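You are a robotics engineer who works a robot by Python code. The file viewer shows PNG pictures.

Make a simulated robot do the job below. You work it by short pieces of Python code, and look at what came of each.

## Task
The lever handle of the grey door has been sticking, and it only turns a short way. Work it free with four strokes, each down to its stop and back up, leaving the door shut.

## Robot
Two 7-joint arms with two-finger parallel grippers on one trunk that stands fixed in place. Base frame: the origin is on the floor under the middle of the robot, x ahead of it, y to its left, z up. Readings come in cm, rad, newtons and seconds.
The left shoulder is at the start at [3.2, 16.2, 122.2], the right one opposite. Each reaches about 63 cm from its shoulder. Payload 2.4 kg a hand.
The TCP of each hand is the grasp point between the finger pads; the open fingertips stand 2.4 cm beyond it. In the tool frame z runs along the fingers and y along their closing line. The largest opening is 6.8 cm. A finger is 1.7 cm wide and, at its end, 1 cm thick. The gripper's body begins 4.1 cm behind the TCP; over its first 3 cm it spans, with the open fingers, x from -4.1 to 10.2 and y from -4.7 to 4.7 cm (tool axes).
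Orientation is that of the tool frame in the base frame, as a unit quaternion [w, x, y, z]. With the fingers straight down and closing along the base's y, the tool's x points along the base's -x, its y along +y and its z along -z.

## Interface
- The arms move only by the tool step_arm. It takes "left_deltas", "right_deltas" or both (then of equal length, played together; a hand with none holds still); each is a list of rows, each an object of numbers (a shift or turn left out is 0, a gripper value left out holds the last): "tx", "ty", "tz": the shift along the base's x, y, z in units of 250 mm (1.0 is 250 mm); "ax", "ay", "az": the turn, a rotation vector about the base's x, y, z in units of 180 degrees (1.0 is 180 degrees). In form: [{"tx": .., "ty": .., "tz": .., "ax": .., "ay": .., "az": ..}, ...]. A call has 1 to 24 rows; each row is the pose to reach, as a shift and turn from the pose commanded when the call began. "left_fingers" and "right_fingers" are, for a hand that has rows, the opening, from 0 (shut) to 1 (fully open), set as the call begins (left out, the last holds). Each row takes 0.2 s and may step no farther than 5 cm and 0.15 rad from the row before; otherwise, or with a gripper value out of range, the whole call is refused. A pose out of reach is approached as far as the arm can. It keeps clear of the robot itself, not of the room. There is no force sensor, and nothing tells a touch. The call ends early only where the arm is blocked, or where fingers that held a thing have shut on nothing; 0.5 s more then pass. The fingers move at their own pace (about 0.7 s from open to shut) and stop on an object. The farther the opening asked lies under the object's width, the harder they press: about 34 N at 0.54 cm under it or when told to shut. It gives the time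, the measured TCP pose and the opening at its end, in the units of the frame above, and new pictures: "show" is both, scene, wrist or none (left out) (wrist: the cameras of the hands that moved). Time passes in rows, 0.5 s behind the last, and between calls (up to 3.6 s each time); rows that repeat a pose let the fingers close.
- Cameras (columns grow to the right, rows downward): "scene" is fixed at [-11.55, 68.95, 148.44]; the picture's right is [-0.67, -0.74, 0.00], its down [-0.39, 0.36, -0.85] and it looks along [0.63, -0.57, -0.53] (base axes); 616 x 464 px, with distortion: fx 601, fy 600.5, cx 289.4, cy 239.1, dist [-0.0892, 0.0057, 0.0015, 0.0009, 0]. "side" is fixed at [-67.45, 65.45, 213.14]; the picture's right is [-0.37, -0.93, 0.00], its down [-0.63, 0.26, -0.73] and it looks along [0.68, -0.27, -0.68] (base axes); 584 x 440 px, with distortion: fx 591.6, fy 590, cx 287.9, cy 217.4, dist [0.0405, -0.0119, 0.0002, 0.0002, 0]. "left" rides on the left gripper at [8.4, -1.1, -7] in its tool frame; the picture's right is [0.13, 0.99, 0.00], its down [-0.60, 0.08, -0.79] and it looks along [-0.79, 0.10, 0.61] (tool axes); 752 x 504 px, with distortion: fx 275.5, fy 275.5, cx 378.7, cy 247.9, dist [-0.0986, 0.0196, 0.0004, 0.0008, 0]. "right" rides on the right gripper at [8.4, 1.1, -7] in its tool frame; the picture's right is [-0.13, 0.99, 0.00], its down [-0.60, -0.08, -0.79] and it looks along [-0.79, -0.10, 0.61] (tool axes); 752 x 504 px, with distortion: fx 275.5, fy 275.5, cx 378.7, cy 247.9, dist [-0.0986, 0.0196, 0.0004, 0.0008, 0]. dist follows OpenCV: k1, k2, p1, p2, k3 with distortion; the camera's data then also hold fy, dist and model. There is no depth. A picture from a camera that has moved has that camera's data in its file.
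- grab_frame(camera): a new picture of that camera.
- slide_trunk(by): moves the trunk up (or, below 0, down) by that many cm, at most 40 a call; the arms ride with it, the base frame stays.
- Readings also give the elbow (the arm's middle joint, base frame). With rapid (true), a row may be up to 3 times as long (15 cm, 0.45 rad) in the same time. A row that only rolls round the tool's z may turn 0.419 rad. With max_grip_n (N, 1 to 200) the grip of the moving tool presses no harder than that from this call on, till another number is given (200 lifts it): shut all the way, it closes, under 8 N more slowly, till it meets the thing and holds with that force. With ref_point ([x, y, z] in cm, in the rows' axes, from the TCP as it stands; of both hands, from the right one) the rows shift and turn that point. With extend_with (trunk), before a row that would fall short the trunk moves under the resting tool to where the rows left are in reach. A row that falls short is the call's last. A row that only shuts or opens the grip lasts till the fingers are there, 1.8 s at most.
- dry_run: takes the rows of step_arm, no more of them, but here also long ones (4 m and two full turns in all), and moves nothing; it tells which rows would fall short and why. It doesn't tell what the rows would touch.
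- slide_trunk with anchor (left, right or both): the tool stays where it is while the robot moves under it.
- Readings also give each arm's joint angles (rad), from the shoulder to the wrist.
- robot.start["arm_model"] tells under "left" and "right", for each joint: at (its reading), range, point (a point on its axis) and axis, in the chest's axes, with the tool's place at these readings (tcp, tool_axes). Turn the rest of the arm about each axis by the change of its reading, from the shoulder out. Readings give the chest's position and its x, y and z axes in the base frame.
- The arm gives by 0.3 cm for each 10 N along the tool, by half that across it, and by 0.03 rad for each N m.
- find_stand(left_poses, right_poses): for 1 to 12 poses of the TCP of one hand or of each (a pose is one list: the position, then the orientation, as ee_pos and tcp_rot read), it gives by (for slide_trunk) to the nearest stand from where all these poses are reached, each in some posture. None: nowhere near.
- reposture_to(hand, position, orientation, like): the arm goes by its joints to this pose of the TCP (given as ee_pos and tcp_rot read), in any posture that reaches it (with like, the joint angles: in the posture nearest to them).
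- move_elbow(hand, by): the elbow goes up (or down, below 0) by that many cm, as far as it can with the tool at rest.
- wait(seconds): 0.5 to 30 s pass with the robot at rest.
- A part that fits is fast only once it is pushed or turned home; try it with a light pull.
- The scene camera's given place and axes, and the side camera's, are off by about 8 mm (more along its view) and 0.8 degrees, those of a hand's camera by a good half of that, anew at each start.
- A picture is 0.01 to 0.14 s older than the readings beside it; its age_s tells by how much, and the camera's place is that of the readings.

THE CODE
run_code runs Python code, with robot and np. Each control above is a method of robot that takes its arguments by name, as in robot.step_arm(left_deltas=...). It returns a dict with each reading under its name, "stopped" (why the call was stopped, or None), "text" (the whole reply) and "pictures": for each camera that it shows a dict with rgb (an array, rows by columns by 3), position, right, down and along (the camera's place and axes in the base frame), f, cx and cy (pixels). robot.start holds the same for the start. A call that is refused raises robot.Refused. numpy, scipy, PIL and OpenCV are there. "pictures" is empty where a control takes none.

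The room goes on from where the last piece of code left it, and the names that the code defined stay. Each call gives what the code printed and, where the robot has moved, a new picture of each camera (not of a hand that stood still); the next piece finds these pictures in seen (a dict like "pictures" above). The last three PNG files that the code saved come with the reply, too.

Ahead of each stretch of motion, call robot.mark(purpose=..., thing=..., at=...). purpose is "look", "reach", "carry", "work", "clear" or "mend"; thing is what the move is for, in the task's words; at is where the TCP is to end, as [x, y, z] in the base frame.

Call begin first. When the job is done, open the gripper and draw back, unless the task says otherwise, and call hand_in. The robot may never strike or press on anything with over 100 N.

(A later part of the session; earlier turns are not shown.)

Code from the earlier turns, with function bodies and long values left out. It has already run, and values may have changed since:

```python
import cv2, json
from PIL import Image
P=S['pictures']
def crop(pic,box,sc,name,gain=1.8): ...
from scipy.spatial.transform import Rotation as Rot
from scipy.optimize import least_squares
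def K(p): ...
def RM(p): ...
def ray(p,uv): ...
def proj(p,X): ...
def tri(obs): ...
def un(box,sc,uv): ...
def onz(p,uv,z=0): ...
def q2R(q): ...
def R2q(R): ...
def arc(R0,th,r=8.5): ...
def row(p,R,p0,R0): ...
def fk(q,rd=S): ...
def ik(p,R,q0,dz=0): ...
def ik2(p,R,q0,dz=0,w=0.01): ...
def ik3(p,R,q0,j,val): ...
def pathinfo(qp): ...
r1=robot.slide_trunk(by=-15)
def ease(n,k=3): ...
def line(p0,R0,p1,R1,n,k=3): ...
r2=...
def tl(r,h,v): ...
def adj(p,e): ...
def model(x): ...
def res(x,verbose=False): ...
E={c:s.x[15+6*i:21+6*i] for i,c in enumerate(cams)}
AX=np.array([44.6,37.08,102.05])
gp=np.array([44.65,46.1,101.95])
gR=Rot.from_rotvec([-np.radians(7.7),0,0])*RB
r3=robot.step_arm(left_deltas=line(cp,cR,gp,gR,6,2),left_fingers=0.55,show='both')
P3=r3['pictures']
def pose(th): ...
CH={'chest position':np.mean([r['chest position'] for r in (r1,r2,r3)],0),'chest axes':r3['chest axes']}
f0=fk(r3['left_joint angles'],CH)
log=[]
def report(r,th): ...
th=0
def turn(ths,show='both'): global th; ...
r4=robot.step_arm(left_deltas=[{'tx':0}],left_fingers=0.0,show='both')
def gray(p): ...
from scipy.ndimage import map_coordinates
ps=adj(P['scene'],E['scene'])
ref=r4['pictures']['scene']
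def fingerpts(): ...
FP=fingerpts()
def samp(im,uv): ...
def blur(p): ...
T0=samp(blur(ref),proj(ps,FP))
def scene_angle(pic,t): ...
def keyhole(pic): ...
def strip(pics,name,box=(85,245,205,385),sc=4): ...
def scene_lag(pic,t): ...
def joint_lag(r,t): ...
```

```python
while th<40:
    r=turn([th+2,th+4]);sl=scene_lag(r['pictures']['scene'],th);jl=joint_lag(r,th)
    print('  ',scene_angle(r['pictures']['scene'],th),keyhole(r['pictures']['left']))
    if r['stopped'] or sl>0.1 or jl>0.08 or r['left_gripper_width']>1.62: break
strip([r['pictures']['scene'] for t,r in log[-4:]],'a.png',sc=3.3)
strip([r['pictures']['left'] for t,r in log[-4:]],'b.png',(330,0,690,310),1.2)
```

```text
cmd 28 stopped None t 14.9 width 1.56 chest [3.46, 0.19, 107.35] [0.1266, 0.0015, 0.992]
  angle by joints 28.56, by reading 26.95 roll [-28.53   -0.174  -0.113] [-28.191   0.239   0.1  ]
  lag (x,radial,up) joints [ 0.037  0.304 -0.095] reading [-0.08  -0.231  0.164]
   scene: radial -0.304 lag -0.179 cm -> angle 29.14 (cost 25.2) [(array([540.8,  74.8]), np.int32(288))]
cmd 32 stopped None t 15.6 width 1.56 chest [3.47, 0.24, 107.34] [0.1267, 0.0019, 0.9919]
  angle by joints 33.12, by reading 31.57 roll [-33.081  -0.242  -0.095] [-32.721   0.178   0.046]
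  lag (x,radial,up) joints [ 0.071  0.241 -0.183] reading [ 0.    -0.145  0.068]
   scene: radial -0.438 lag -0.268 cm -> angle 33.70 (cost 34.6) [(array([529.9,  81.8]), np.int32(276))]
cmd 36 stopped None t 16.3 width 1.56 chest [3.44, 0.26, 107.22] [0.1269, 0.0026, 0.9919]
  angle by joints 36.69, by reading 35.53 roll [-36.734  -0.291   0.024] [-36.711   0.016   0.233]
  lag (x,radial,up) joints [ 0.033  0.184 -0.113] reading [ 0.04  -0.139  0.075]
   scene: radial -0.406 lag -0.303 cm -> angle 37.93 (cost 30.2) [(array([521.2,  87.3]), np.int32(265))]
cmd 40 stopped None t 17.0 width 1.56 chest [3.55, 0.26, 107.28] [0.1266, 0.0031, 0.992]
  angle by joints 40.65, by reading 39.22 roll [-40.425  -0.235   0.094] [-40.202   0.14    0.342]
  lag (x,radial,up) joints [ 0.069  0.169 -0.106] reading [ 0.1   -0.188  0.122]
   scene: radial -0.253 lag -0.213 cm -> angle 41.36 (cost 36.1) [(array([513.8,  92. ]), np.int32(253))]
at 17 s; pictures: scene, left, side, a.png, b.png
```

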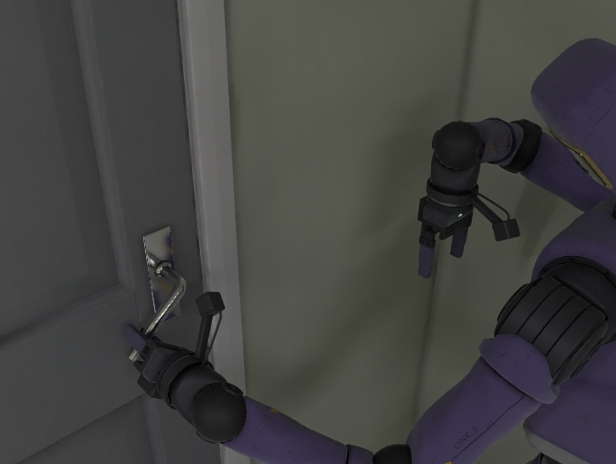

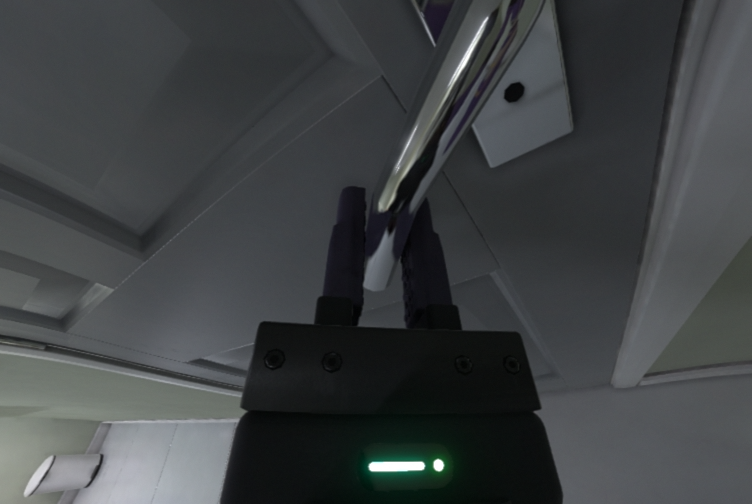

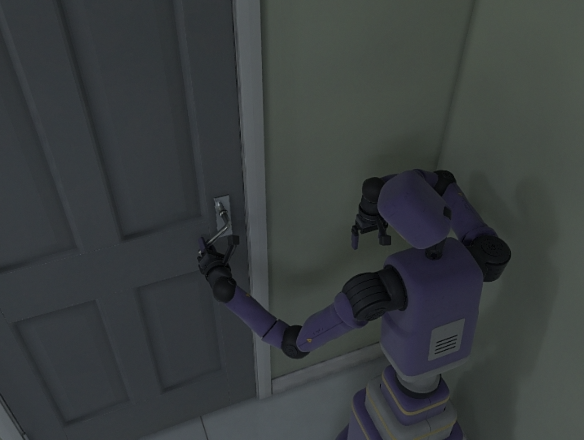

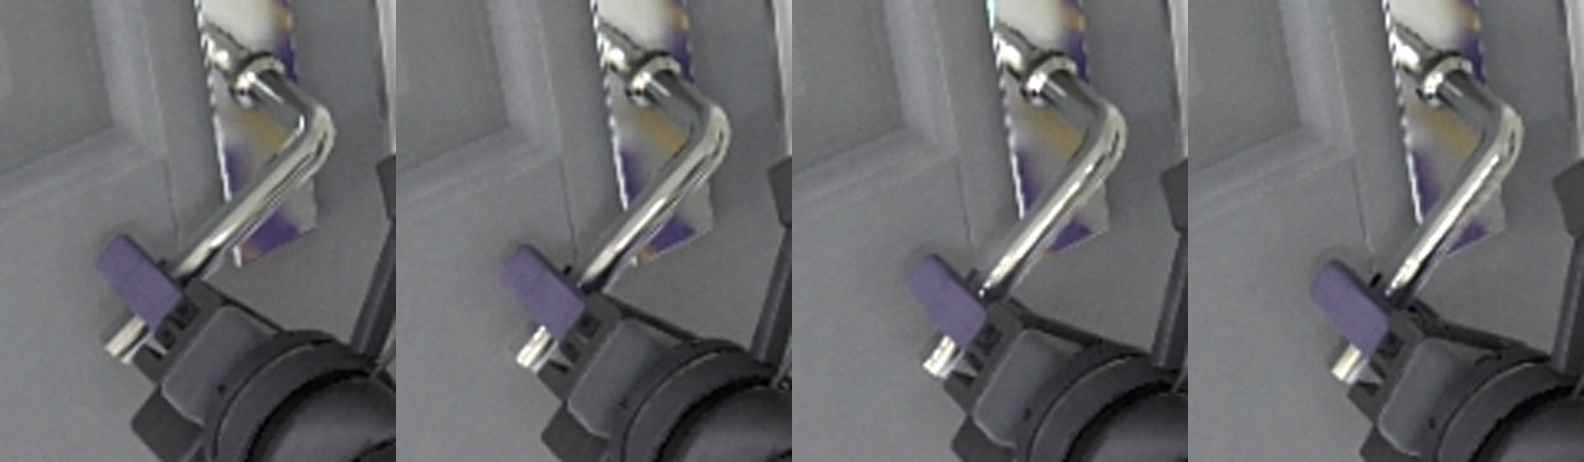

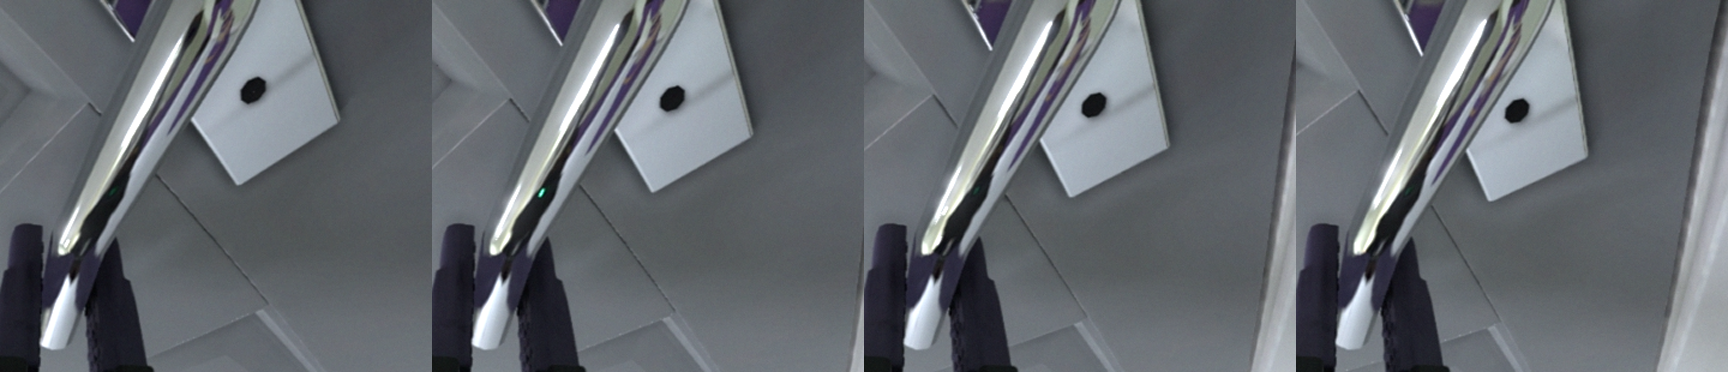

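```python
print(robot.dry_run(left_deltas=[row(*pose(t),*pose(th)) for t in (44,48,52,56,60)])['text'])
robot.mark(purpose="work",thing="lever handle of the grey door",at=[float(v) for v in pose(46)[0]])
while th<48:
    r=turn([th+2,th+4]);sl=scene_lag(r['pictures']['scene'],th);jl=joint_lag(r,th)
    print('  ',scene_angle(r['pictures']['scene'],th),keyhole(r['pictures']['left']))
    if r['stopped'] or sl>-0.05 or jl>0.03 or r['left_gripper_width']>1.60: break
strip([r['pictures']['scene'] for t,r in log[-4:]],'a.png',sc=3.3)
strip([r['pictures']['left'] for t,r in log[-4:]],'b.png',(330,0,690,310),1.2)
```

```text
every row is in reach
cmd 44 stopped None t 17.8 width 1.58 chest [3.29, 0.45, 107.41] [0.1252, 0.0036, 0.9921]
  angle by joints 40.91, by reading 39.25 roll [-42.44   -1.05    0.015] [-42.278  -0.748   0.227]
  lag (x,radial,up) joints [0.173 0.103 0.491] reading [ 0.05  -0.232  0.732]
   scene: radial -0.346 lag 0.278 cm -> angle 42.23 (cost 34.2) [(array([516. ,  99.2]), np.int32(251))]
at 18 s; pictures: scene, side, a.png, b.png
```

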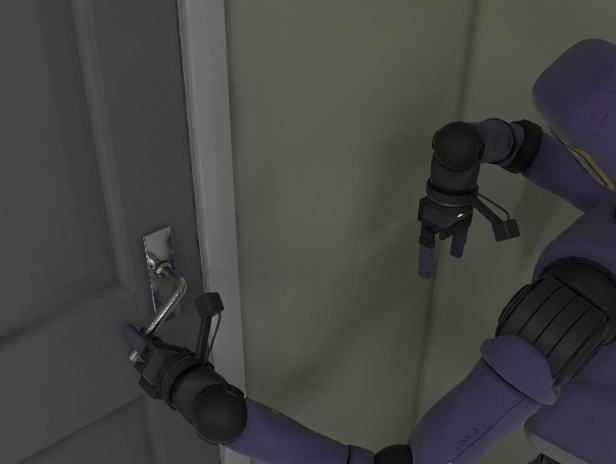

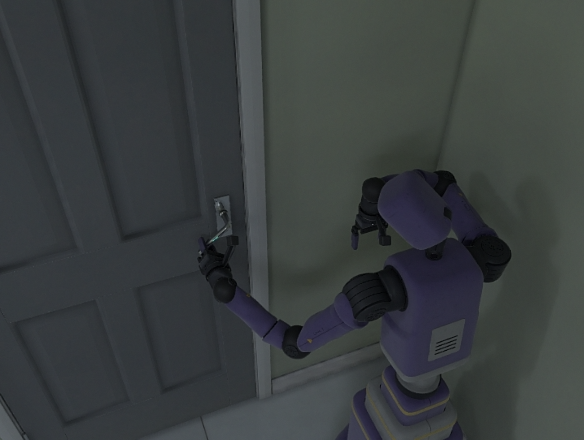

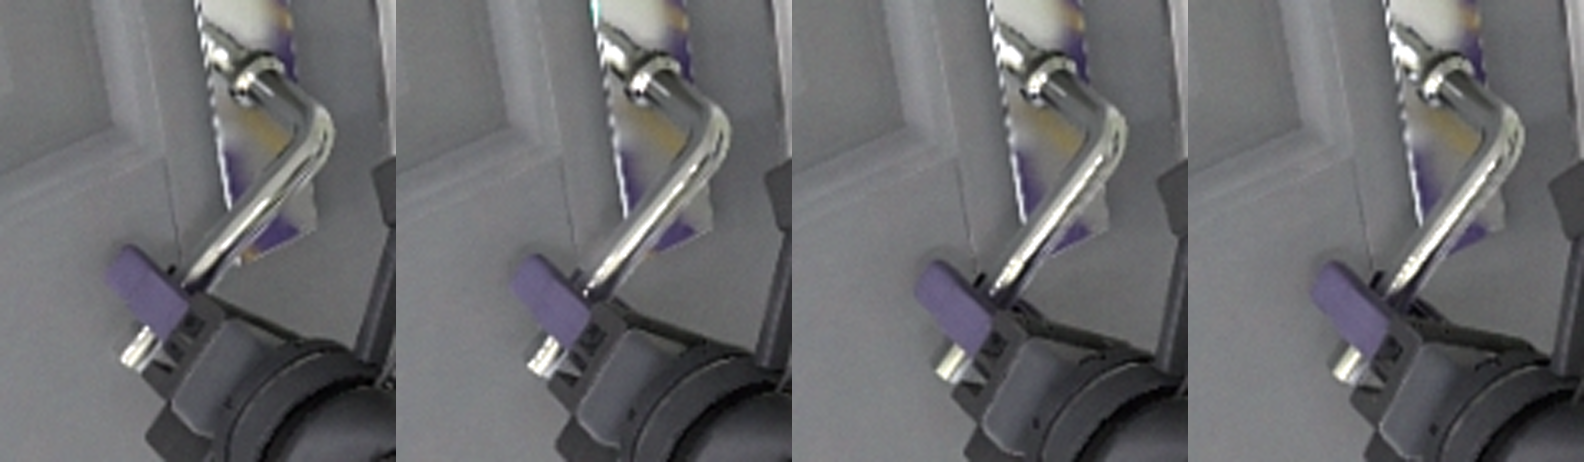

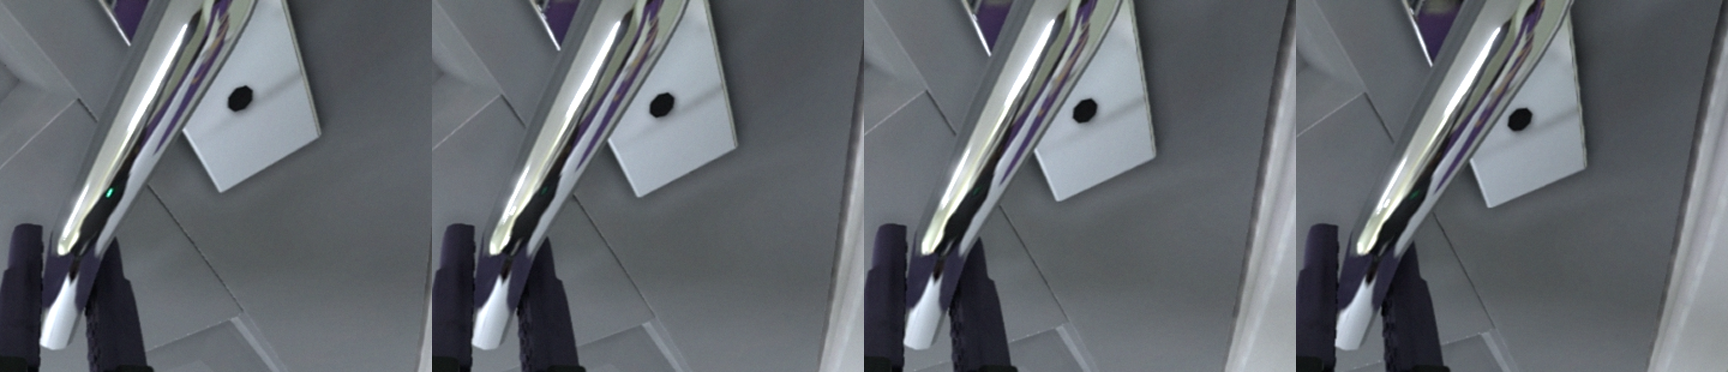

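```python
def sweep(t1,n=8):
    robot.mark(purpose="work",thing="lever handle of the grey door",at=[float(v) for v in pose(t1)[0]])
    r=turn([float(th+(t1-th)*s) for s in ease(n,2.5)])
    print('  ',scene_angle(r['pictures']['scene'],th),keyhole(r['pictures']['left']));return r
r=sweep(0)
if not r['stopped'] and abs(scene_lag(r['pictures']['scene'],0))<0.2:
    r=sweep(42.5)
strip([ref]+[r['pictures']['scene'] for t,r in log[-3:]],'a.png',sc=3.3)
```

```text
cmd 0.0 stopped None t 19.8 width 1.56 chest [3.48, 0.29, 107.31] [0.1277, 0.0034, 0.9918]
  angle by joints 1.18, by reading -0.70 roll [-0.344  0.02  -0.211] [-0.271  0.396 -0.084]
  lag (x,radial,up) joints [-0.007 -0.084 -0.183] reading [ 0.02 -0.11  0.11]
   scene: radial 0.057 lag -0.056 cm -> angle 0.36 (cost 2.1) [(array([601.5,   8.7]), np.int32(374))]
cmd 42.5 stopped None t 21.7 width 1.56 chest [3.49, 0.57, 107.25] [0.1262, 0.005, 0.992]
  angle by joints 41.00, by reading 39.14 roll [-41.272  -0.612  -0.067] [-41.33   -0.226   0.133]
  lag (x,radial,up) joints [-0.02  -0.05   0.235] reading [-0.06  -0.183  0.521]
   scene: radial -0.268 lag 0.002 cm -> angle 42.49 (cost 34.0) [(array([515.2,  95.3]), np.int32(256))]
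at 22 s; pictures: scene, side, a.png
```

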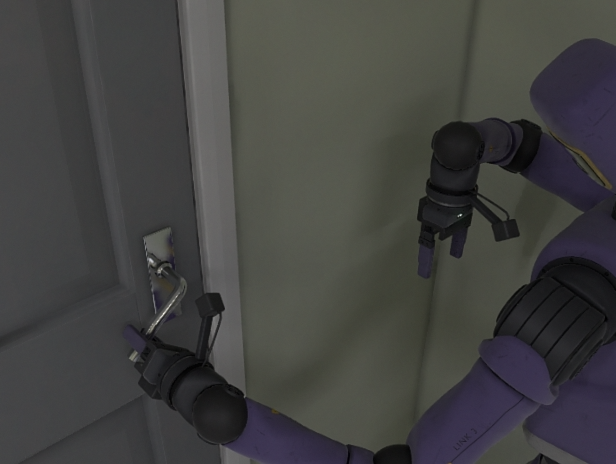

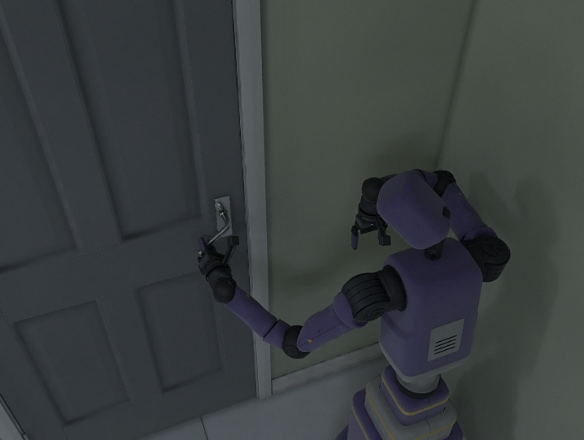

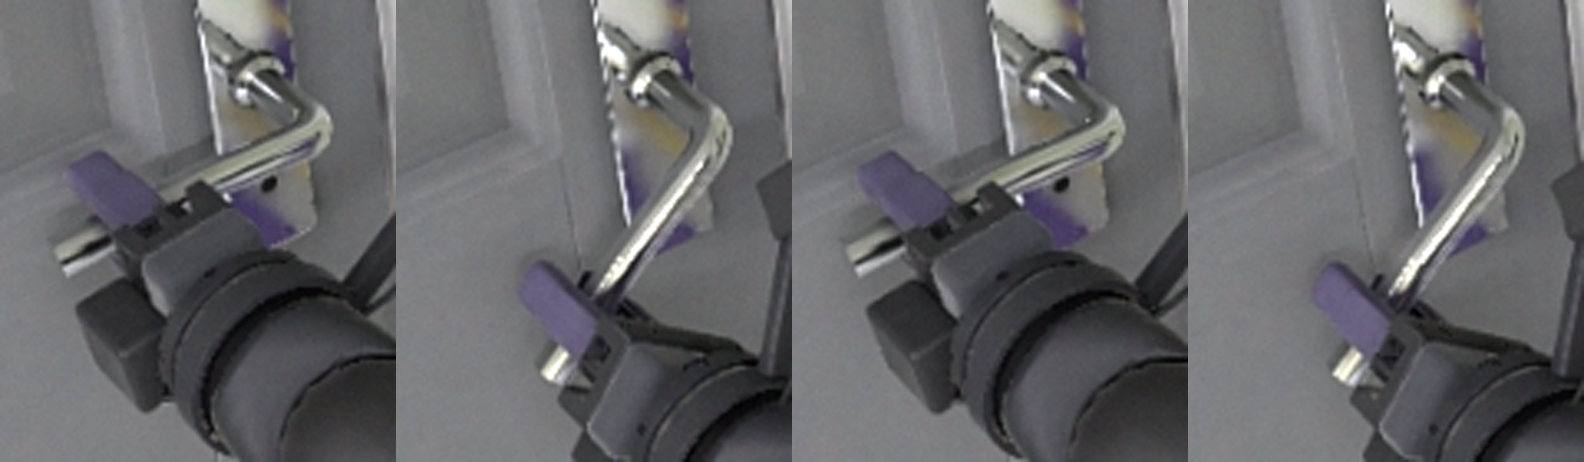

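```python
for t in (0,42.5,0,42.5):
    r=sweep(t)
    if r['stopped'] or (t>0 and joint_lag(r,t)<0.1) or (t==0 and abs(scene_lag(r['pictures']['scene'],0))>0.2):
        print('halt');break
strip([r['pictures']['scene'] for t,r in log[-4:]],'a.png',sc=3.3)
```

```text
cmd 0.0 stopped None t 23.7 width 1.56 chest [3.51, 0.37, 107.3] [0.1271, 0.0025, 0.9919]
  angle by joints 2.17, by reading -0.32 roll [-0.506  0.007 -0.295] [-0.218  0.336 -0.137]
  lag (x,radial,up) joints [ 0.016  0.056 -0.345] reading [ 0.05 -0.06  0.05]
   scene: radial 0.066 lag -0.134 cm -> angle 0.85 (cost 4.4) [(array([600.3,   8.6]), np.int32(371))]
cmd 42.5 stopped None t 25.5 width 1.56 chest [3.32, 0.46, 107.38] [0.1261, 0.0044, 0.992]
  angle by joints 41.35, by reading 39.41 roll [-41.292  -0.447   0.12 ] [-41.226  -0.327   0.374]
  lag (x,radial,up) joints [0.123 0.042 0.182] reading [-0.1   -0.107  0.482]
   scene: radial -0.362 lag 0.125 cm -> angle 41.70 (cost 35.3) [(array([515.2,  94.9]), np.int32(245))]
cmd 0.0 stopped None t 27.5 width 1.56 chest [3.39, 0.26, 107.21] [0.1269, 0.003, 0.9919]
  angle by joints 1.74, by reading 0.07 roll [-0.482 -0.095 -0.259] [-0.324  0.335 -0.137]
  lag (x,radial,up) joints [ 0.134 -0.07  -0.271] reading [-0.04 -0.07 -0.01]
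   scene: radial 0.071 lag -0.083 cm -> angle 0.53 (cost 2.9) [(array([601.2,   8.9]), np.int32(381))]
cmd 42.5 stopped None t 29.6 width 1.56 chest [3.25, 0.44, 107.22] [0.1263, 0.0042, 0.992]
  angle by joints 40.72, by reading 39.17 roll [-41.34   -0.624   0.168] [-41.226  -0.327   0.374]
  lag (x,radial,up) joints [0.031 0.056 0.281] reading [-0.09  -0.204  0.515]
   scene: radial -0.317 lag 0.017 cm -> angle 42.39 (cost 36.3) [(array([515.7,  95.2]), np.int32(248))]
at 30 s; pictures: scene, side, a.png
```

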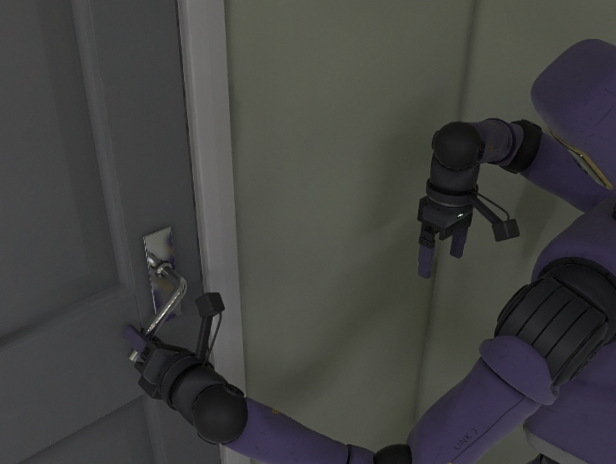

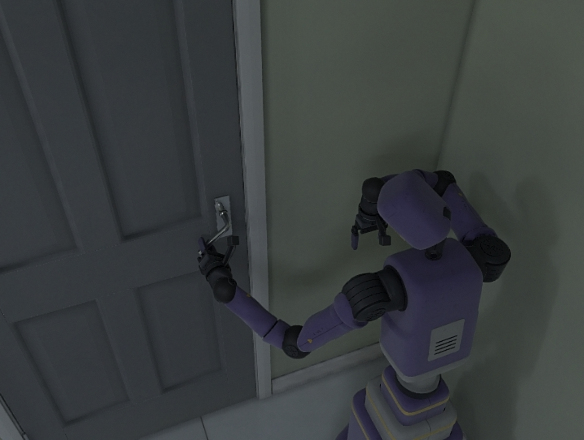

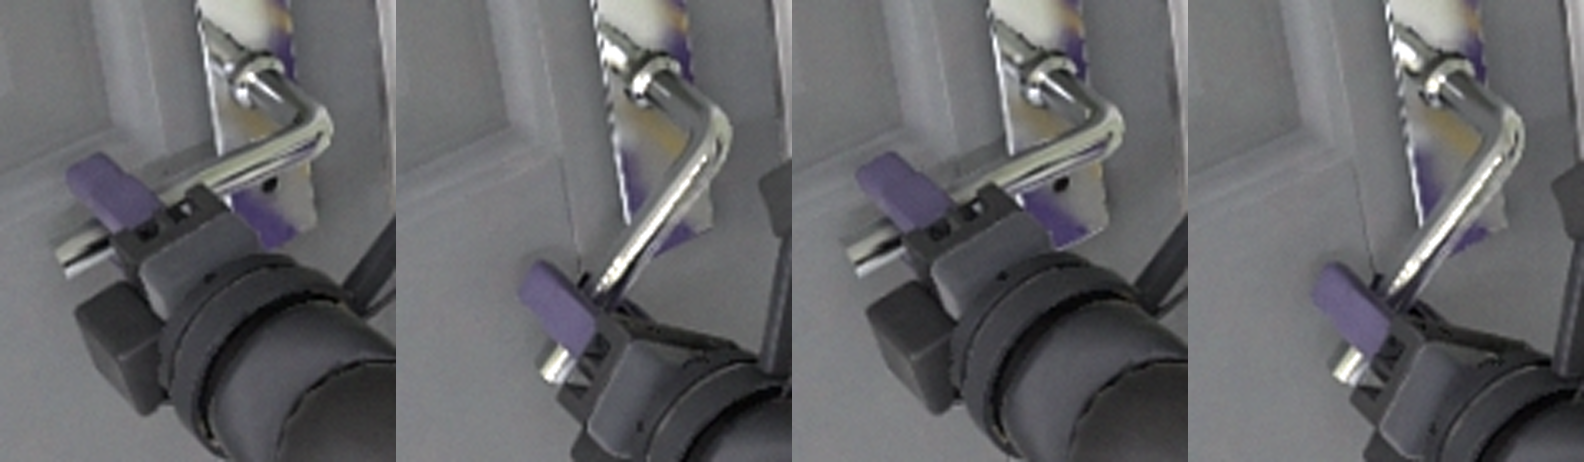

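```python
r=sweep(0)
if not r['stopped'] and abs(scene_lag(r['pictures']['scene'],0))<0.25:
    end=gp-[12,0,0]
    rows=[{'tx':0}]+line(gp,gR,end,gR,6,2)
    d=robot.dry_run(left_deltas=rows);print(d['text'])
    if 'every row is in reach' in d['text']:
        robot.mark(purpose="clear",thing="lever handle of the grey door",at=[float(v) for v in end])
        r9=robot.step_arm(left_deltas=rows,left_fingers=1.0,show='both');print(r9['text'])
        strip([P['scene'],r9['pictures']['scene']],'a.png',(90,210,250,345),5)
        for nm,box in (('plate top',(135,220,180,245)),('door edge',(180,100,215,260)),('lever tip',(96,310,125,334))):
            a=gray(P['scene']);b=gray(r9['pictures']['scene'])
            yy,xx=np.mgrid[box[1]:box[3],box[0]:box[2]];A=a[yy,xx].ravel()
            def f(x):
                v=map_coordinates(b,[yy.ravel()+x[1],xx.ravel()+x[0]],order=3,output=float);return v/v.mean()-A/A.mean()
            print(nm,'shift px',least_squares(f,[0.1,0.1],loss='soft_l1',f_scale=.05).x)
```

```text
cmd 0.0 stopped None t 31.6 width 1.56 chest [3.53, 0.42, 107.17] [0.1274, 0.0036, 0.9918]
  angle by joints 1.51, by reading -0.44 roll [-0.477  0.041 -0.186] [-0.21   0.343 -0.023]
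  lag (x,radial,up) joints [ 0.066 -0.105 -0.234] reading [ 0.04 -0.08  0.07]
   scene: radial 0.084 lag -0.038 cm -> angle 0.24 (cost 2.3) [(array([601.8,   8.6]), np.int32(372))]
every row is in reach
time: 33.9
left_ee_pos: [32.54, 45.79, 102.17]
left_tcp_rot: [-0.466, 0.533, -0.466, 0.53]
left_gripper_width: 6.81
left_joint angles: [-0.024, 0.634, 1.1, 1.874, -1.623, 1.0, -2.086]
left_elbow: [3.69, 32.42, 89.29]
right_ee_pos: [27.42, 3.87, 101.02]
right_tcp_rot: [-0.001, 0.0, 1.0, 0.0]
right_gripper_width: 6.81
right_joint angles: [1.831, 0.155, -1.257, 1.871, -1.335, 1.847, -1.372]
right_elbow: [28.42, -17.85, 111.2]
left joints allow a turn about the tool's z of: [0.873, -5.411]
trunk travel left (down, up): [-28.6, 56.4]
chest position: [3.39, 0.24, 107.32]
chest axes: [[0.9919, -0.0003, -0.1269], [0.0, 1.0, -0.0024], [0.1269, 0.0024, 0.9919]]
plate top shift px [ 0.717 -0.513]
door edge shift px [ 0.026 -0.185]
lever tip shift px [-0.179  0.152]
at 34 s; pictures: scene, left, side, a.png
```

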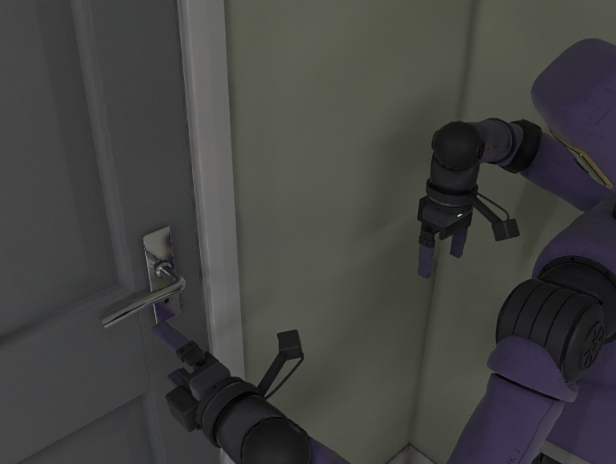

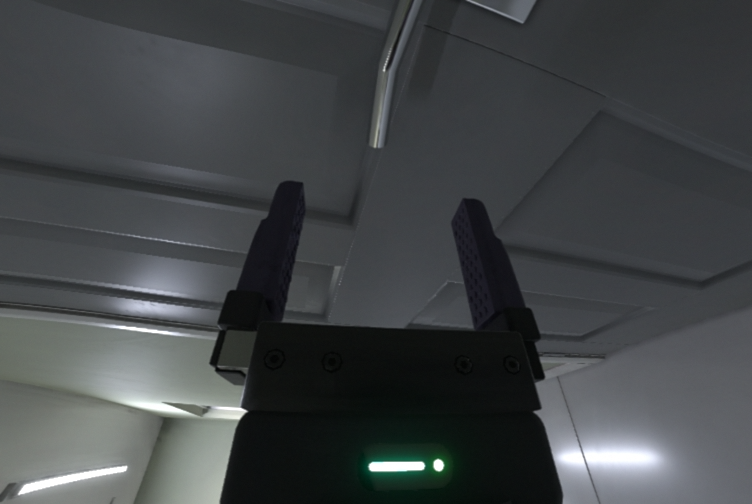

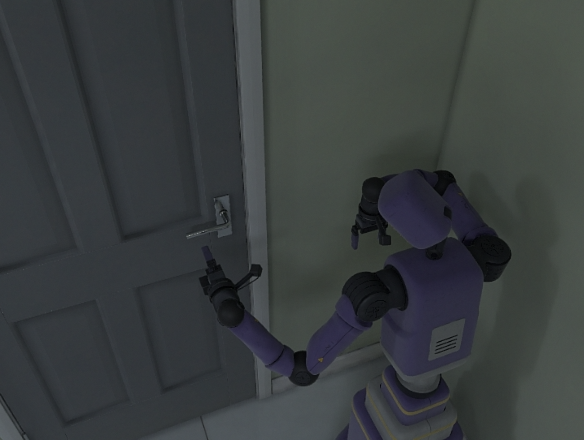

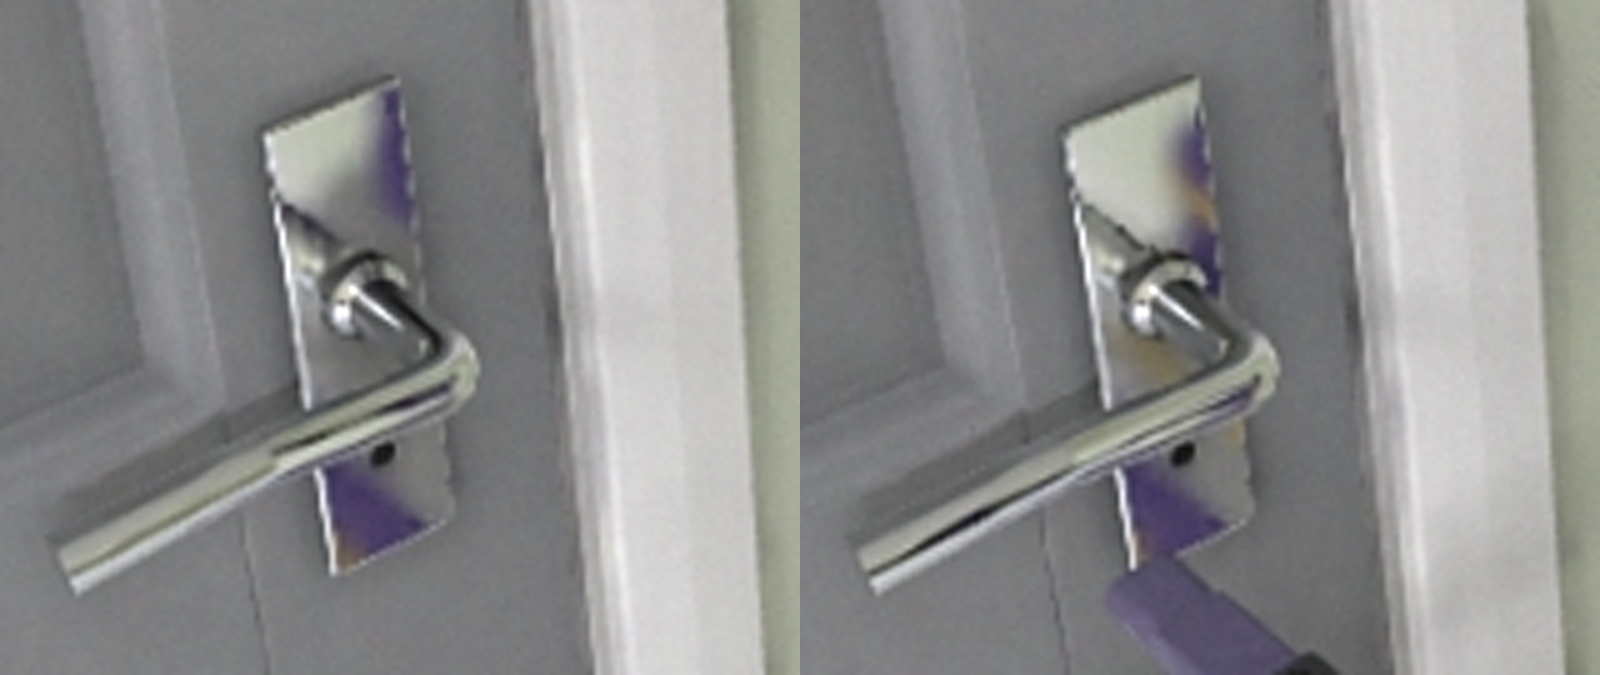

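Request:
hand_in()

```text
Handed in.
```

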